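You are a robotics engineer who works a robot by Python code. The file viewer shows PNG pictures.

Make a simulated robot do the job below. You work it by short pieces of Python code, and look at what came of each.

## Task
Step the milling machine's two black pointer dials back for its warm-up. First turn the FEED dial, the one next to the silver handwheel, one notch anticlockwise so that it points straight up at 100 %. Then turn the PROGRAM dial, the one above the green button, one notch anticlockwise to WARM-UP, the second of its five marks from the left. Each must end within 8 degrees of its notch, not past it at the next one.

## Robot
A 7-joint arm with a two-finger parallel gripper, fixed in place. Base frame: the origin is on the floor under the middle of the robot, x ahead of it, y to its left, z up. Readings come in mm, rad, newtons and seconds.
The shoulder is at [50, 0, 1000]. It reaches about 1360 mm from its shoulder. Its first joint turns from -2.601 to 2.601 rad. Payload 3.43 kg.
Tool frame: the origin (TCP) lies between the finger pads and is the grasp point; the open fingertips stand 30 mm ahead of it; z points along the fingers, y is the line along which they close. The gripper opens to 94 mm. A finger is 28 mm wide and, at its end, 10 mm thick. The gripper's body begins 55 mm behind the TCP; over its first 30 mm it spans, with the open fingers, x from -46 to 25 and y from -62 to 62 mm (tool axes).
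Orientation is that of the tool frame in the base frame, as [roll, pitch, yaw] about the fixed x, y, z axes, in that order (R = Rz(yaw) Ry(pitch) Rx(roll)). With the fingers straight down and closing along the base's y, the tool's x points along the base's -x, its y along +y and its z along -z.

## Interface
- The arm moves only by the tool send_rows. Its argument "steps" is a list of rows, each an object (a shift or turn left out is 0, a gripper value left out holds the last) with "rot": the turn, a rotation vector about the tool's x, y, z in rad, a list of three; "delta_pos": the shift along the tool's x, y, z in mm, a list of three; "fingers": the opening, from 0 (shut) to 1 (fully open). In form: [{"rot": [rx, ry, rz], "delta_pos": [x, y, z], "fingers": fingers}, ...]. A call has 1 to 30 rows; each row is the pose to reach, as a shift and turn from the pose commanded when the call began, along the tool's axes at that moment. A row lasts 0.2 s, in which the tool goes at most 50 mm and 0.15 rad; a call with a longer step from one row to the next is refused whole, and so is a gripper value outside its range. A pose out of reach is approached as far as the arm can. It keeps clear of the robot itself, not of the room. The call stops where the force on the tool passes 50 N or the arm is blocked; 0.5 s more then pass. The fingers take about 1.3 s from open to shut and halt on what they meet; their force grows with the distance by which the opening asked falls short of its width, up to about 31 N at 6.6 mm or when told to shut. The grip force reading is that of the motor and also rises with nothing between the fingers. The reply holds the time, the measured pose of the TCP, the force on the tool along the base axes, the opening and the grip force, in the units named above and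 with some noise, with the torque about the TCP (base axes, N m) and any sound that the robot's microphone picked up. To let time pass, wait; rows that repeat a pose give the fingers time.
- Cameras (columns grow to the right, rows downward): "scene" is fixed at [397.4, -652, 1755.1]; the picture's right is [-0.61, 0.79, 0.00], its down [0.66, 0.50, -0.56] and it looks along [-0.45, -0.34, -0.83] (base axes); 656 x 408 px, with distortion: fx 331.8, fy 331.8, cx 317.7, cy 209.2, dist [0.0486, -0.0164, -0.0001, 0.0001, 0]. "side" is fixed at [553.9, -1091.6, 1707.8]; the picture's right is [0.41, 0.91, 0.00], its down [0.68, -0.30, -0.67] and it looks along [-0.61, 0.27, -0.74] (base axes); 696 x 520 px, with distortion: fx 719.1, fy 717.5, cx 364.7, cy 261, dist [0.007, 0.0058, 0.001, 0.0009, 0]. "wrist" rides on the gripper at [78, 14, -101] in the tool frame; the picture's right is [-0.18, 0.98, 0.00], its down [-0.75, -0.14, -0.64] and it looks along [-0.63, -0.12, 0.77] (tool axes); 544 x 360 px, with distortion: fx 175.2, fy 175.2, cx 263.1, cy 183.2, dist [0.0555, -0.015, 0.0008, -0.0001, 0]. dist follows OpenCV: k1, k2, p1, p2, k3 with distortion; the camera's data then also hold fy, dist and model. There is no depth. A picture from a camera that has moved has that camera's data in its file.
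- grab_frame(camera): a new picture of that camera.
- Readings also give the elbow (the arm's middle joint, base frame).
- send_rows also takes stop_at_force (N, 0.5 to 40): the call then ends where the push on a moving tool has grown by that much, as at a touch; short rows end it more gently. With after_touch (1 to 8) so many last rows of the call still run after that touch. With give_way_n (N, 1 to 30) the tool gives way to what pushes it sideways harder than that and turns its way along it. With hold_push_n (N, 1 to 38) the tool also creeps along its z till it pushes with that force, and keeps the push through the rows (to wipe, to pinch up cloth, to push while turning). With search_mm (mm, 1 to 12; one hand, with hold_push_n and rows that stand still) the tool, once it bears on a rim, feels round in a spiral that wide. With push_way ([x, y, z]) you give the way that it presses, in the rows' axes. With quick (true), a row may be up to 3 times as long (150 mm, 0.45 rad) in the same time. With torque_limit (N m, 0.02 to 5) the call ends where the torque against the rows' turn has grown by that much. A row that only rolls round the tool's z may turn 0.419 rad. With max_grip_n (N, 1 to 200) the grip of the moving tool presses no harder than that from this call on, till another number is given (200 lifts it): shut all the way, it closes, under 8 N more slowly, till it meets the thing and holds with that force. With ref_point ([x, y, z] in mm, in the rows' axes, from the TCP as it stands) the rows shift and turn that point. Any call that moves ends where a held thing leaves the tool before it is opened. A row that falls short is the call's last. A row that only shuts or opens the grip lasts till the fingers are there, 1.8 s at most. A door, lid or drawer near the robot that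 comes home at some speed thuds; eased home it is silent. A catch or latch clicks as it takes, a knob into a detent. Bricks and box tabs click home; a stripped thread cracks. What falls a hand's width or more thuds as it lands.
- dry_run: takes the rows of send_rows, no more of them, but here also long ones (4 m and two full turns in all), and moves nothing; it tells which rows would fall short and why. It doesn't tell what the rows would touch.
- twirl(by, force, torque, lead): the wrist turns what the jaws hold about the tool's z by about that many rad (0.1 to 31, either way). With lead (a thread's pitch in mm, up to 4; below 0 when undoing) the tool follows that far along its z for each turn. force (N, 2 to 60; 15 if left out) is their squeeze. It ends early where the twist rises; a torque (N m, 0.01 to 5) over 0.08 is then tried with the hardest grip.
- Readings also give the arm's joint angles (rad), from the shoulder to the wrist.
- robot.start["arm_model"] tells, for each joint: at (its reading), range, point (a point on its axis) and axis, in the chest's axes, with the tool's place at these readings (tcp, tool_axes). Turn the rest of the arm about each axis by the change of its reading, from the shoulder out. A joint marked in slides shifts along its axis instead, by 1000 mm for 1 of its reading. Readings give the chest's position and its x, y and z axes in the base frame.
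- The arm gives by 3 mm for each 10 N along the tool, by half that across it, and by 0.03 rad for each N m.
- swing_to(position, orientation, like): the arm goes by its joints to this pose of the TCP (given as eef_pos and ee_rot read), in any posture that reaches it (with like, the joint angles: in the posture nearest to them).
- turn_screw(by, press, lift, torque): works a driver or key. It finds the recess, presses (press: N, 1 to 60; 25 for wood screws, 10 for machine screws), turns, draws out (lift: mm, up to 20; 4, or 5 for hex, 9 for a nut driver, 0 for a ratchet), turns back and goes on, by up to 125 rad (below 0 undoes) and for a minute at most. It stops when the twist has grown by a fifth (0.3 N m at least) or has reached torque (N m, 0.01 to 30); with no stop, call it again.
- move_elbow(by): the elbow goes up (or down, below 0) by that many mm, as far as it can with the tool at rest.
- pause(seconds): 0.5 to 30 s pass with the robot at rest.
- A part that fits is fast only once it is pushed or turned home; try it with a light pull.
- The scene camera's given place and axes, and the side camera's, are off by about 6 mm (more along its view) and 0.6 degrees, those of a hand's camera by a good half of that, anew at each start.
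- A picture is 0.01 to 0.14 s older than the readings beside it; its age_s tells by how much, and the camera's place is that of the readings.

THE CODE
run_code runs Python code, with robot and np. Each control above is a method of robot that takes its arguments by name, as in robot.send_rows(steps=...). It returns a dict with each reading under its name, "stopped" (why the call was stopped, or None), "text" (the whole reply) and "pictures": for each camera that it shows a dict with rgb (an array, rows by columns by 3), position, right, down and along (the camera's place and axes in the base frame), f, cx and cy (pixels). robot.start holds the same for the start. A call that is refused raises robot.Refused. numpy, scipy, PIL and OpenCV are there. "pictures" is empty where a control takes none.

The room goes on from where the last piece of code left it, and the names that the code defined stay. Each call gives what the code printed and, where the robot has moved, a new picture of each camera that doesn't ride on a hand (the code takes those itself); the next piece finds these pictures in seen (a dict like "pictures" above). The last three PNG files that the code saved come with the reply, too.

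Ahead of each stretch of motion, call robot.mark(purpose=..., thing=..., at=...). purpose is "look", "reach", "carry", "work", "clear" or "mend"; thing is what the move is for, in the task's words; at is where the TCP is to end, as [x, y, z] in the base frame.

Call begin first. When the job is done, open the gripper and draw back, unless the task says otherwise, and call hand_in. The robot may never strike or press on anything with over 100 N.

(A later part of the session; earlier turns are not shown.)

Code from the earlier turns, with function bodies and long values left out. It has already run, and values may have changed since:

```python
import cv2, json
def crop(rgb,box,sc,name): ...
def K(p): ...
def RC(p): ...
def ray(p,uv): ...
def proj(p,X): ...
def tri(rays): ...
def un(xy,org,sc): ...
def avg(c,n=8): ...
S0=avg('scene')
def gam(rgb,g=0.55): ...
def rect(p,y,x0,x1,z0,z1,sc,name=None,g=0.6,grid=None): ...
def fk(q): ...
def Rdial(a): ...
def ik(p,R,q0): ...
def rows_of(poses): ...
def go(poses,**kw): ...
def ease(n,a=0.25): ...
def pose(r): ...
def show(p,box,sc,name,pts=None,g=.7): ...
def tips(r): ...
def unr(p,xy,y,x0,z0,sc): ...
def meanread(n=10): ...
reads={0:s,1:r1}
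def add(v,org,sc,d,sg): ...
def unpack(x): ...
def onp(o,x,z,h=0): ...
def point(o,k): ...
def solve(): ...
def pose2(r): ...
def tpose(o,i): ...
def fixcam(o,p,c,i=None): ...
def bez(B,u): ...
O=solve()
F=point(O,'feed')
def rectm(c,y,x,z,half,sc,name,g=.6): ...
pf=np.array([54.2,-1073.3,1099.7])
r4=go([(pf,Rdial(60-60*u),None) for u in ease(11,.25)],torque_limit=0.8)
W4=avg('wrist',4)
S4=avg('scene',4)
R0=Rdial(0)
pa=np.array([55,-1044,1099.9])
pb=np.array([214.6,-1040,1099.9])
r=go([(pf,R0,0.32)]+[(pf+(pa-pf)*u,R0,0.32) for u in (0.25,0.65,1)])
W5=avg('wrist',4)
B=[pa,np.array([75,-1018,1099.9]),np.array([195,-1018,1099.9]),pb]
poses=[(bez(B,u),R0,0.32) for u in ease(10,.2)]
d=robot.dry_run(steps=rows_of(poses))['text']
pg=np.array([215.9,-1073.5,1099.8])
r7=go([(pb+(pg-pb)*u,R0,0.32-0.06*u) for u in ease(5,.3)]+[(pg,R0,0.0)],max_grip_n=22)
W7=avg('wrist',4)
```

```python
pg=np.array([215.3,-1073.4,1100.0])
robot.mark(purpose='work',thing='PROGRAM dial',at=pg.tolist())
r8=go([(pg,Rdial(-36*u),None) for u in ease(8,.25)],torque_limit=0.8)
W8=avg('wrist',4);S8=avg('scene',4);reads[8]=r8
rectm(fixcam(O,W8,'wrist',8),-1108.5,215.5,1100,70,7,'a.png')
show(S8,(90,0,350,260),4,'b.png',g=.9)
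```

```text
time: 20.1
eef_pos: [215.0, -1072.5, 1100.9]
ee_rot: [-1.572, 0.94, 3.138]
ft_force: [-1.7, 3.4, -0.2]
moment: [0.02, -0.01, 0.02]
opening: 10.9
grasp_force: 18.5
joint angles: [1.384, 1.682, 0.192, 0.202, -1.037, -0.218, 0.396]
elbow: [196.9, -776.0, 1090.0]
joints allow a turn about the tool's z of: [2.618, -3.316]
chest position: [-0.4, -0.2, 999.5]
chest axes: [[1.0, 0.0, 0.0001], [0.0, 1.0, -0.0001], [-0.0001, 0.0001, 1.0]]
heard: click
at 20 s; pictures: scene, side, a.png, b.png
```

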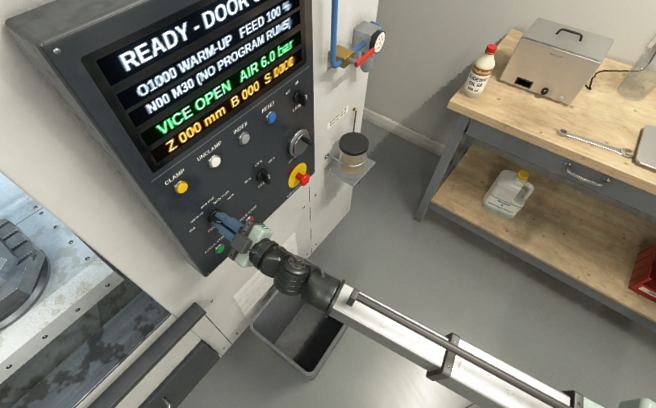

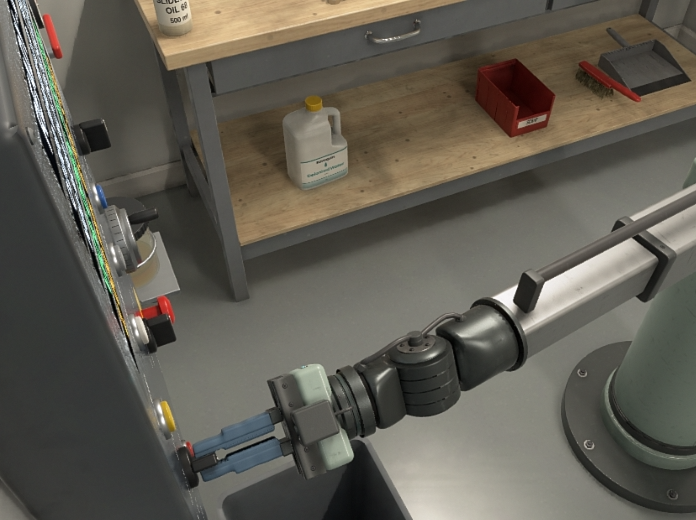

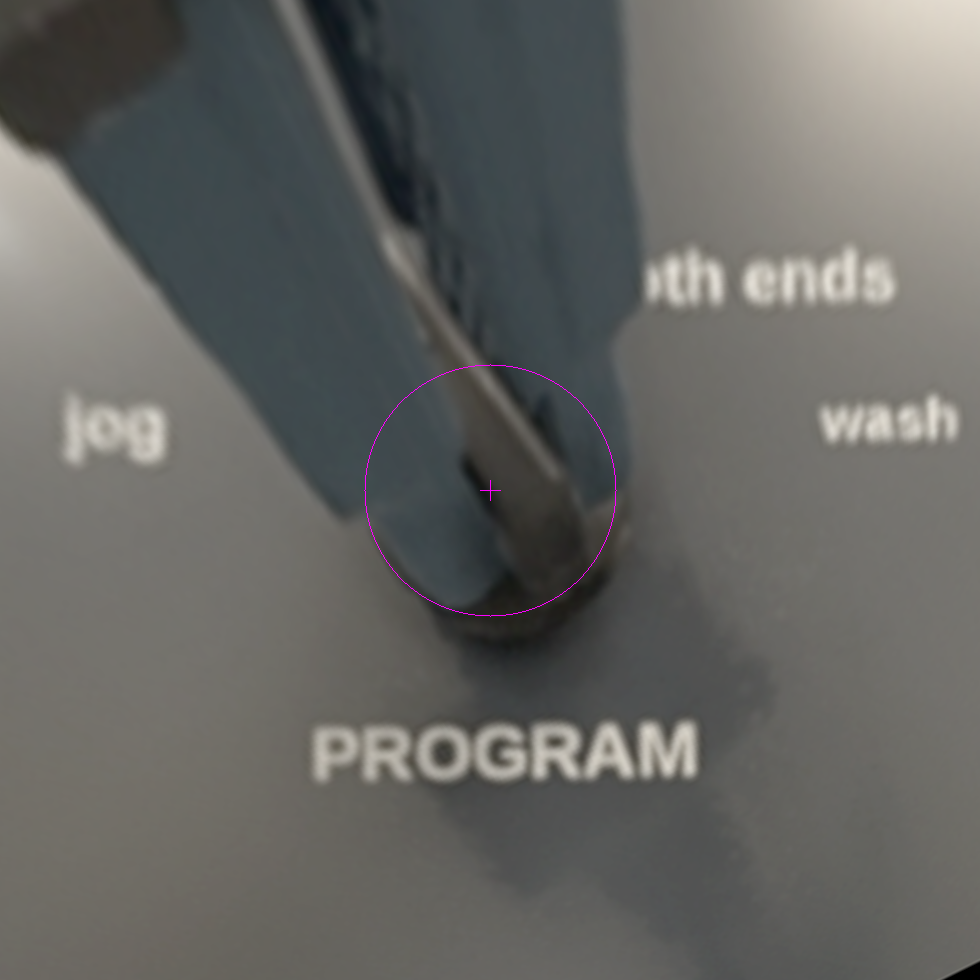

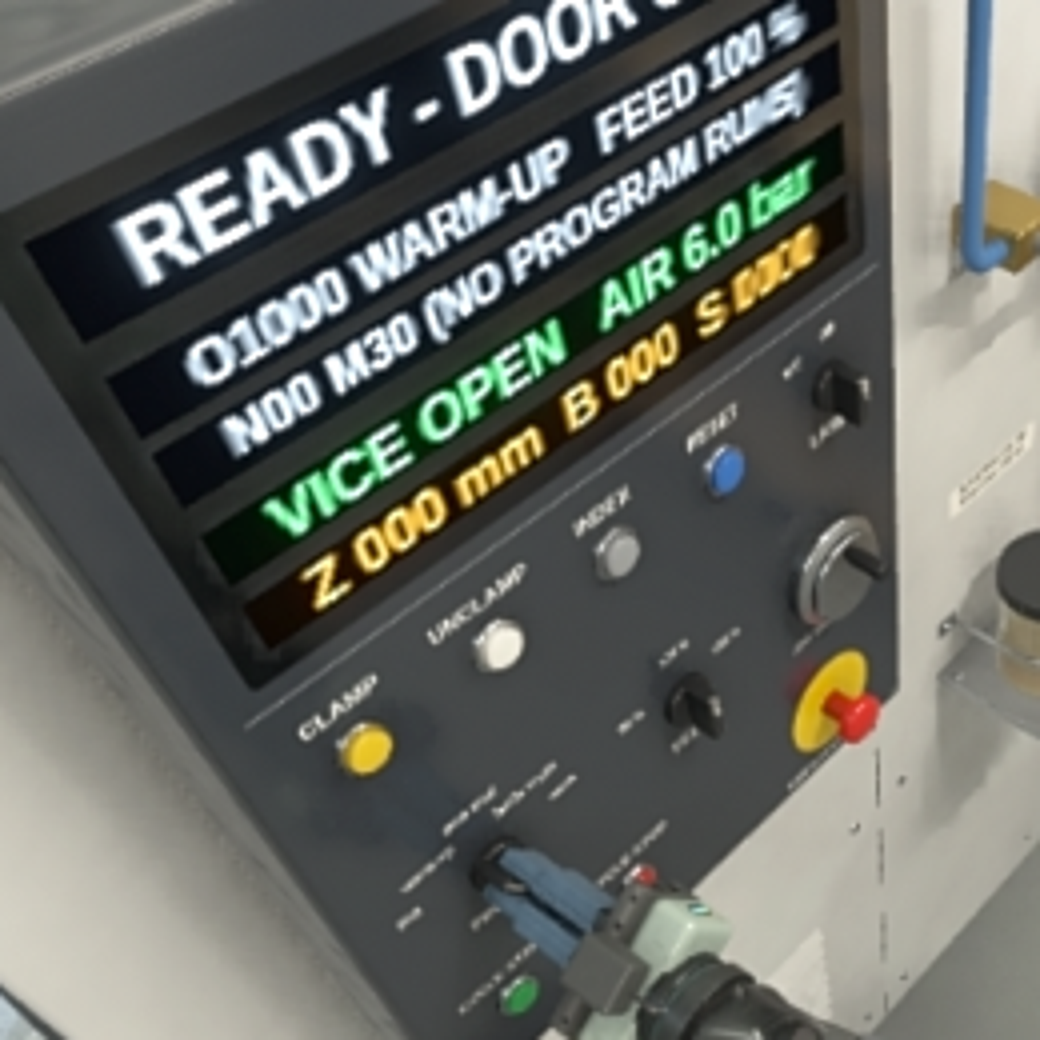

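```python
Re=Rdial(-36);pe=np.array([215.3,-955,1100.])
robot.mark(purpose='clear',thing='PROGRAM dial',at=pe.tolist())
r9=go([(pg,Re,0.32)]+[(pg+(pe-pg)*u,Re,min(1,0.32+0.12*(i+1))) for i,u in enumerate(ease(7,.3))])
reads[9]=r9;W9=avg('wrist');S9=avg('scene');c=fixcam(O,W9,'wrist',9)
rect(c,-1086.2,300,-20,1170,1030,4,'a.png')
rectm(c,-1086.2,215.3,1100,45,10,'b.png')
show(S9,(90,0,400,290),4,'c.png',g=.9)
for nm,x in(('feed',54.3),('prog',215.3)):
    im=rect(c,-1086.2,x+30,x-30,1130,1070,10,g=1).mean(2);yy,xx=np.mgrid[:im.shape[0],:im.shape[1]]
    ins=np.hypot(xx-300,yy-300)<240;m=(im>0.75*im[ins].max())&ins
    n,lab,st,ce=cv2.connectedComponentsWithStats(m.astype(np.uint8))
    for j in range(1,n):
        if st[j,4]<300: continue
        w,v=np.linalg.eigh(np.cov(xx[lab==j],-yy[lab==j]));d=v[:,1]*np.sign(v[1,1])
        print(nm,ce[j],st[j,4],np.degrees(np.arctan2(*d)))
```

```text
time: 22.8
eef_pos: [215.3, -954.4, 1098.2]
ee_rot: [-1.57, 0.938, -3.141]
ft_force: [0.3, 0.1, 0.2]
moment: [0.0, 0.04, -0.01]
opening: 93.9
grasp_force: 0.0
joint angles: [1.356, 1.698, 0.134, 0.143, -1.044, -0.25, 0.398]
elbow: [193.5, -656.6, 1088.7]
joints allow a turn about the tool's z of: [2.618, -3.316]
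chest position: [-0.3, -0.3, 999.5]
chest axes: [[1.0, 0.0, 0.0], [0.0, 1.0, 0.0], [0.0, 0.0, 1.0]]
feed [306.332 171.814] 2792 0.04933455426707665
prog [237.133 203.787] 3220 -36.08974717037463
at 23 s; pictures: scene, side, a.png, b.png, c.png
```

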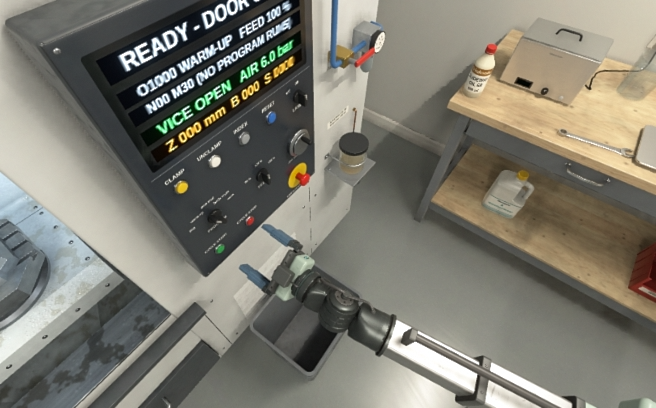

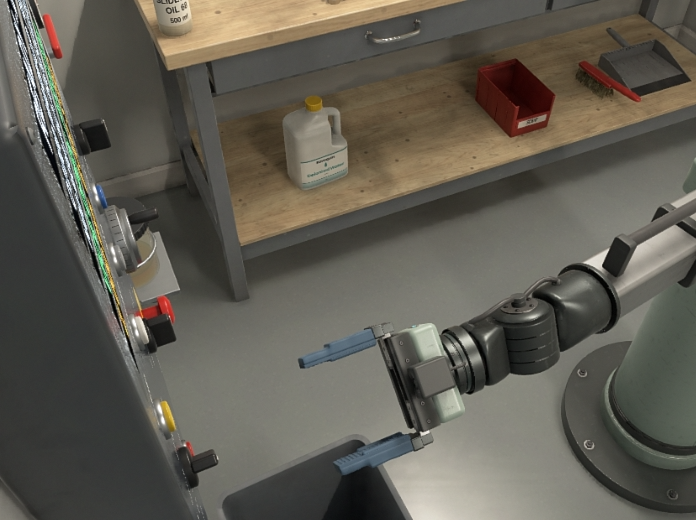

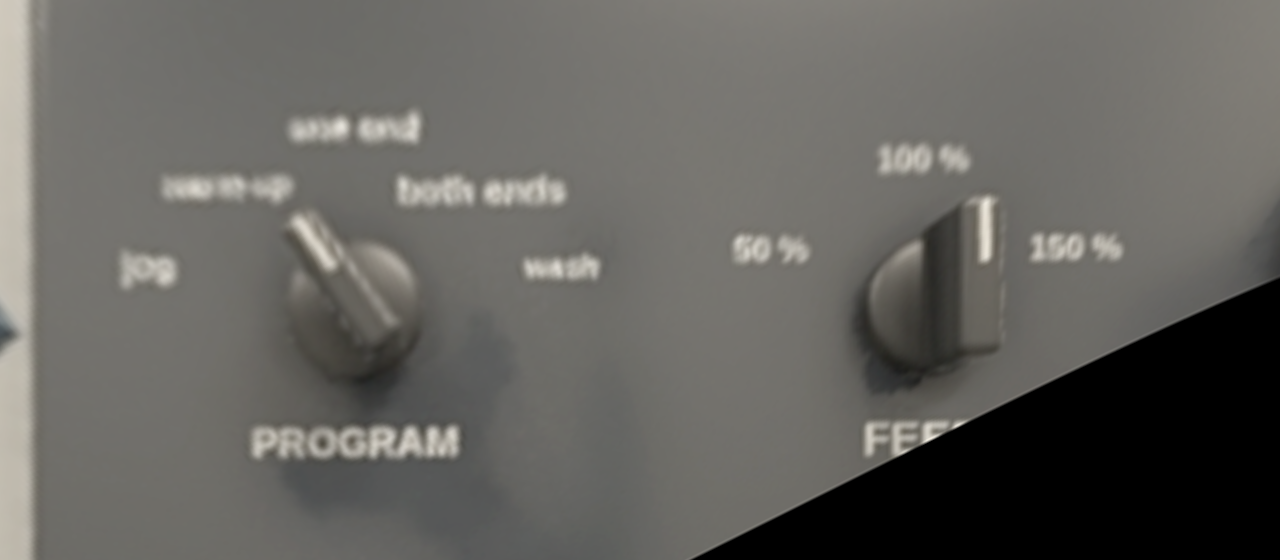

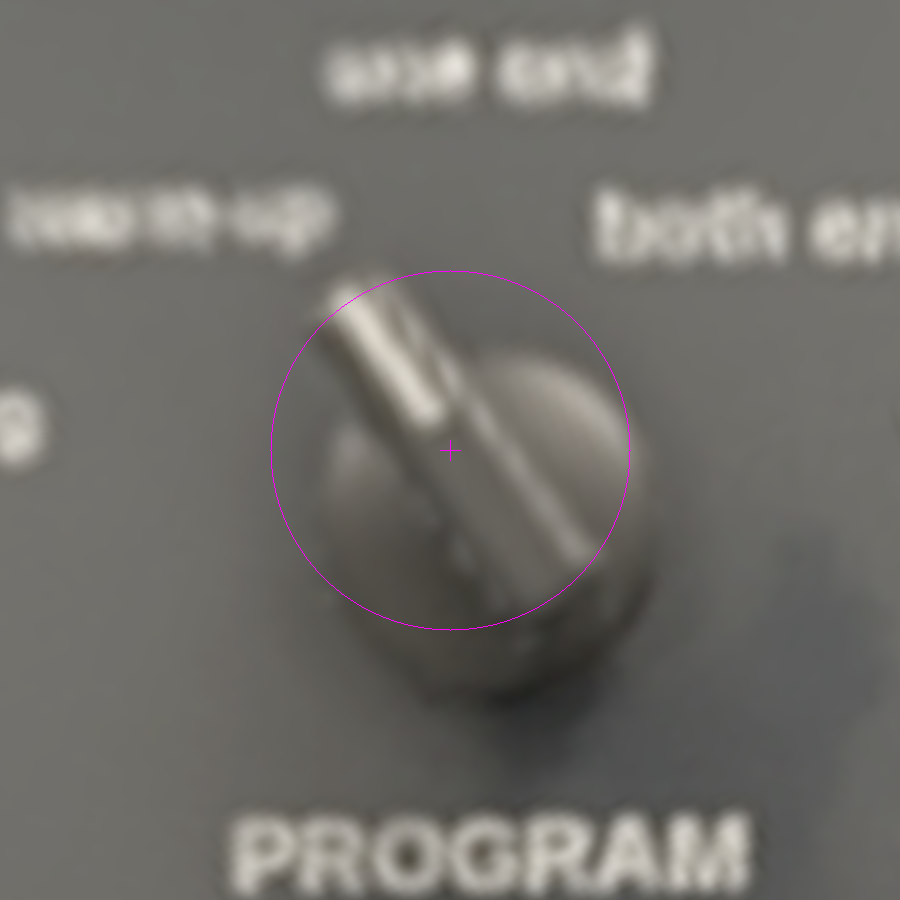

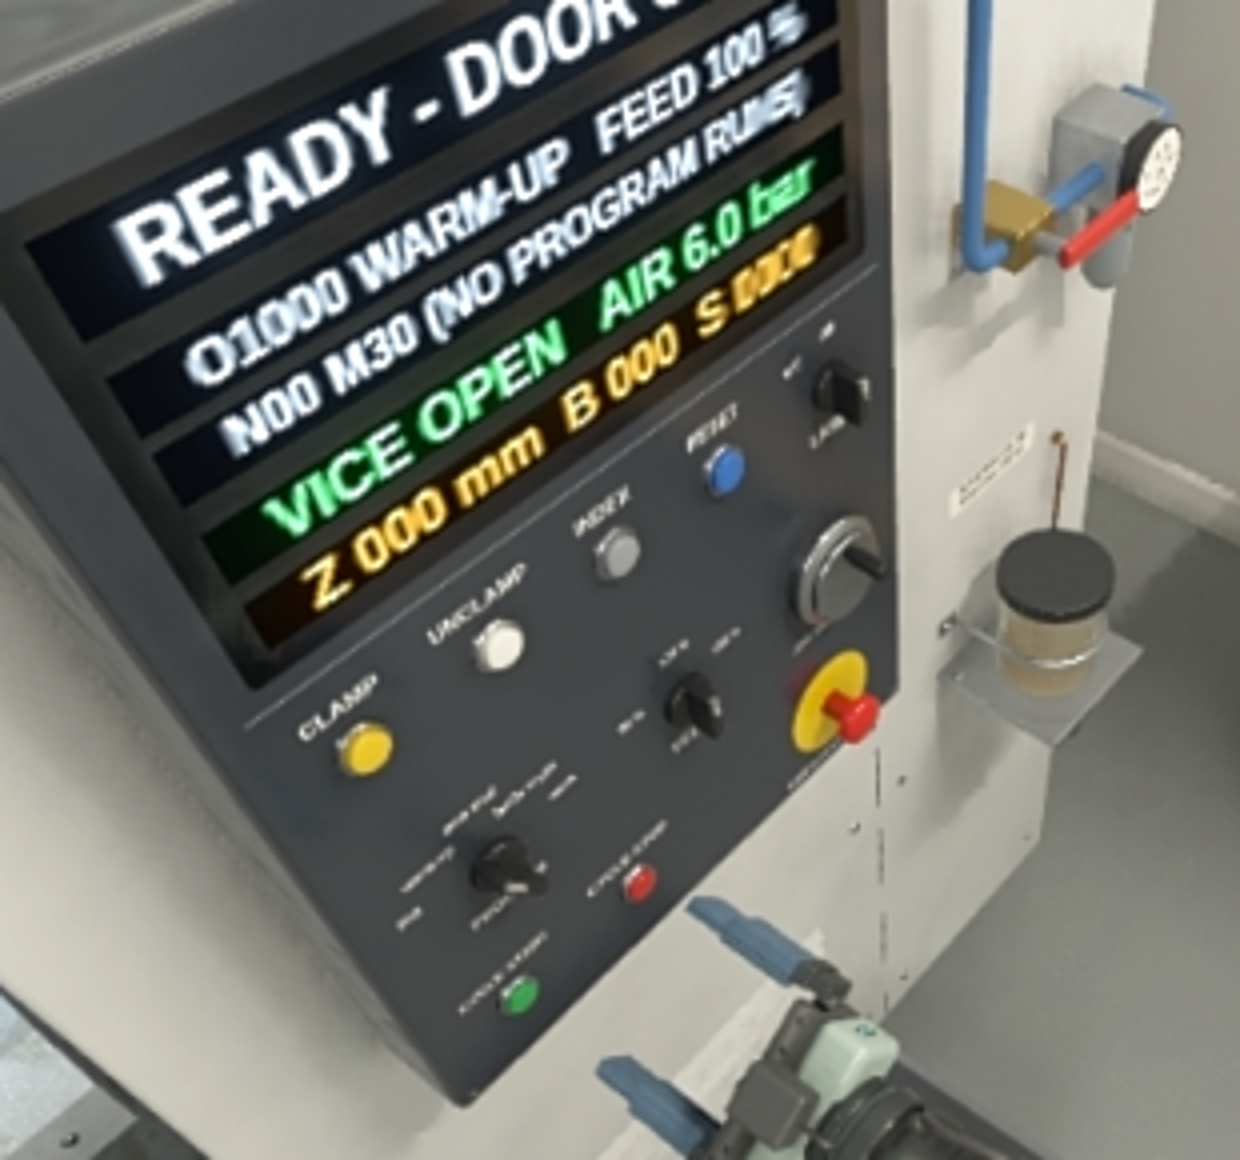

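Request:
hand_in()

```text
Handed in.
```

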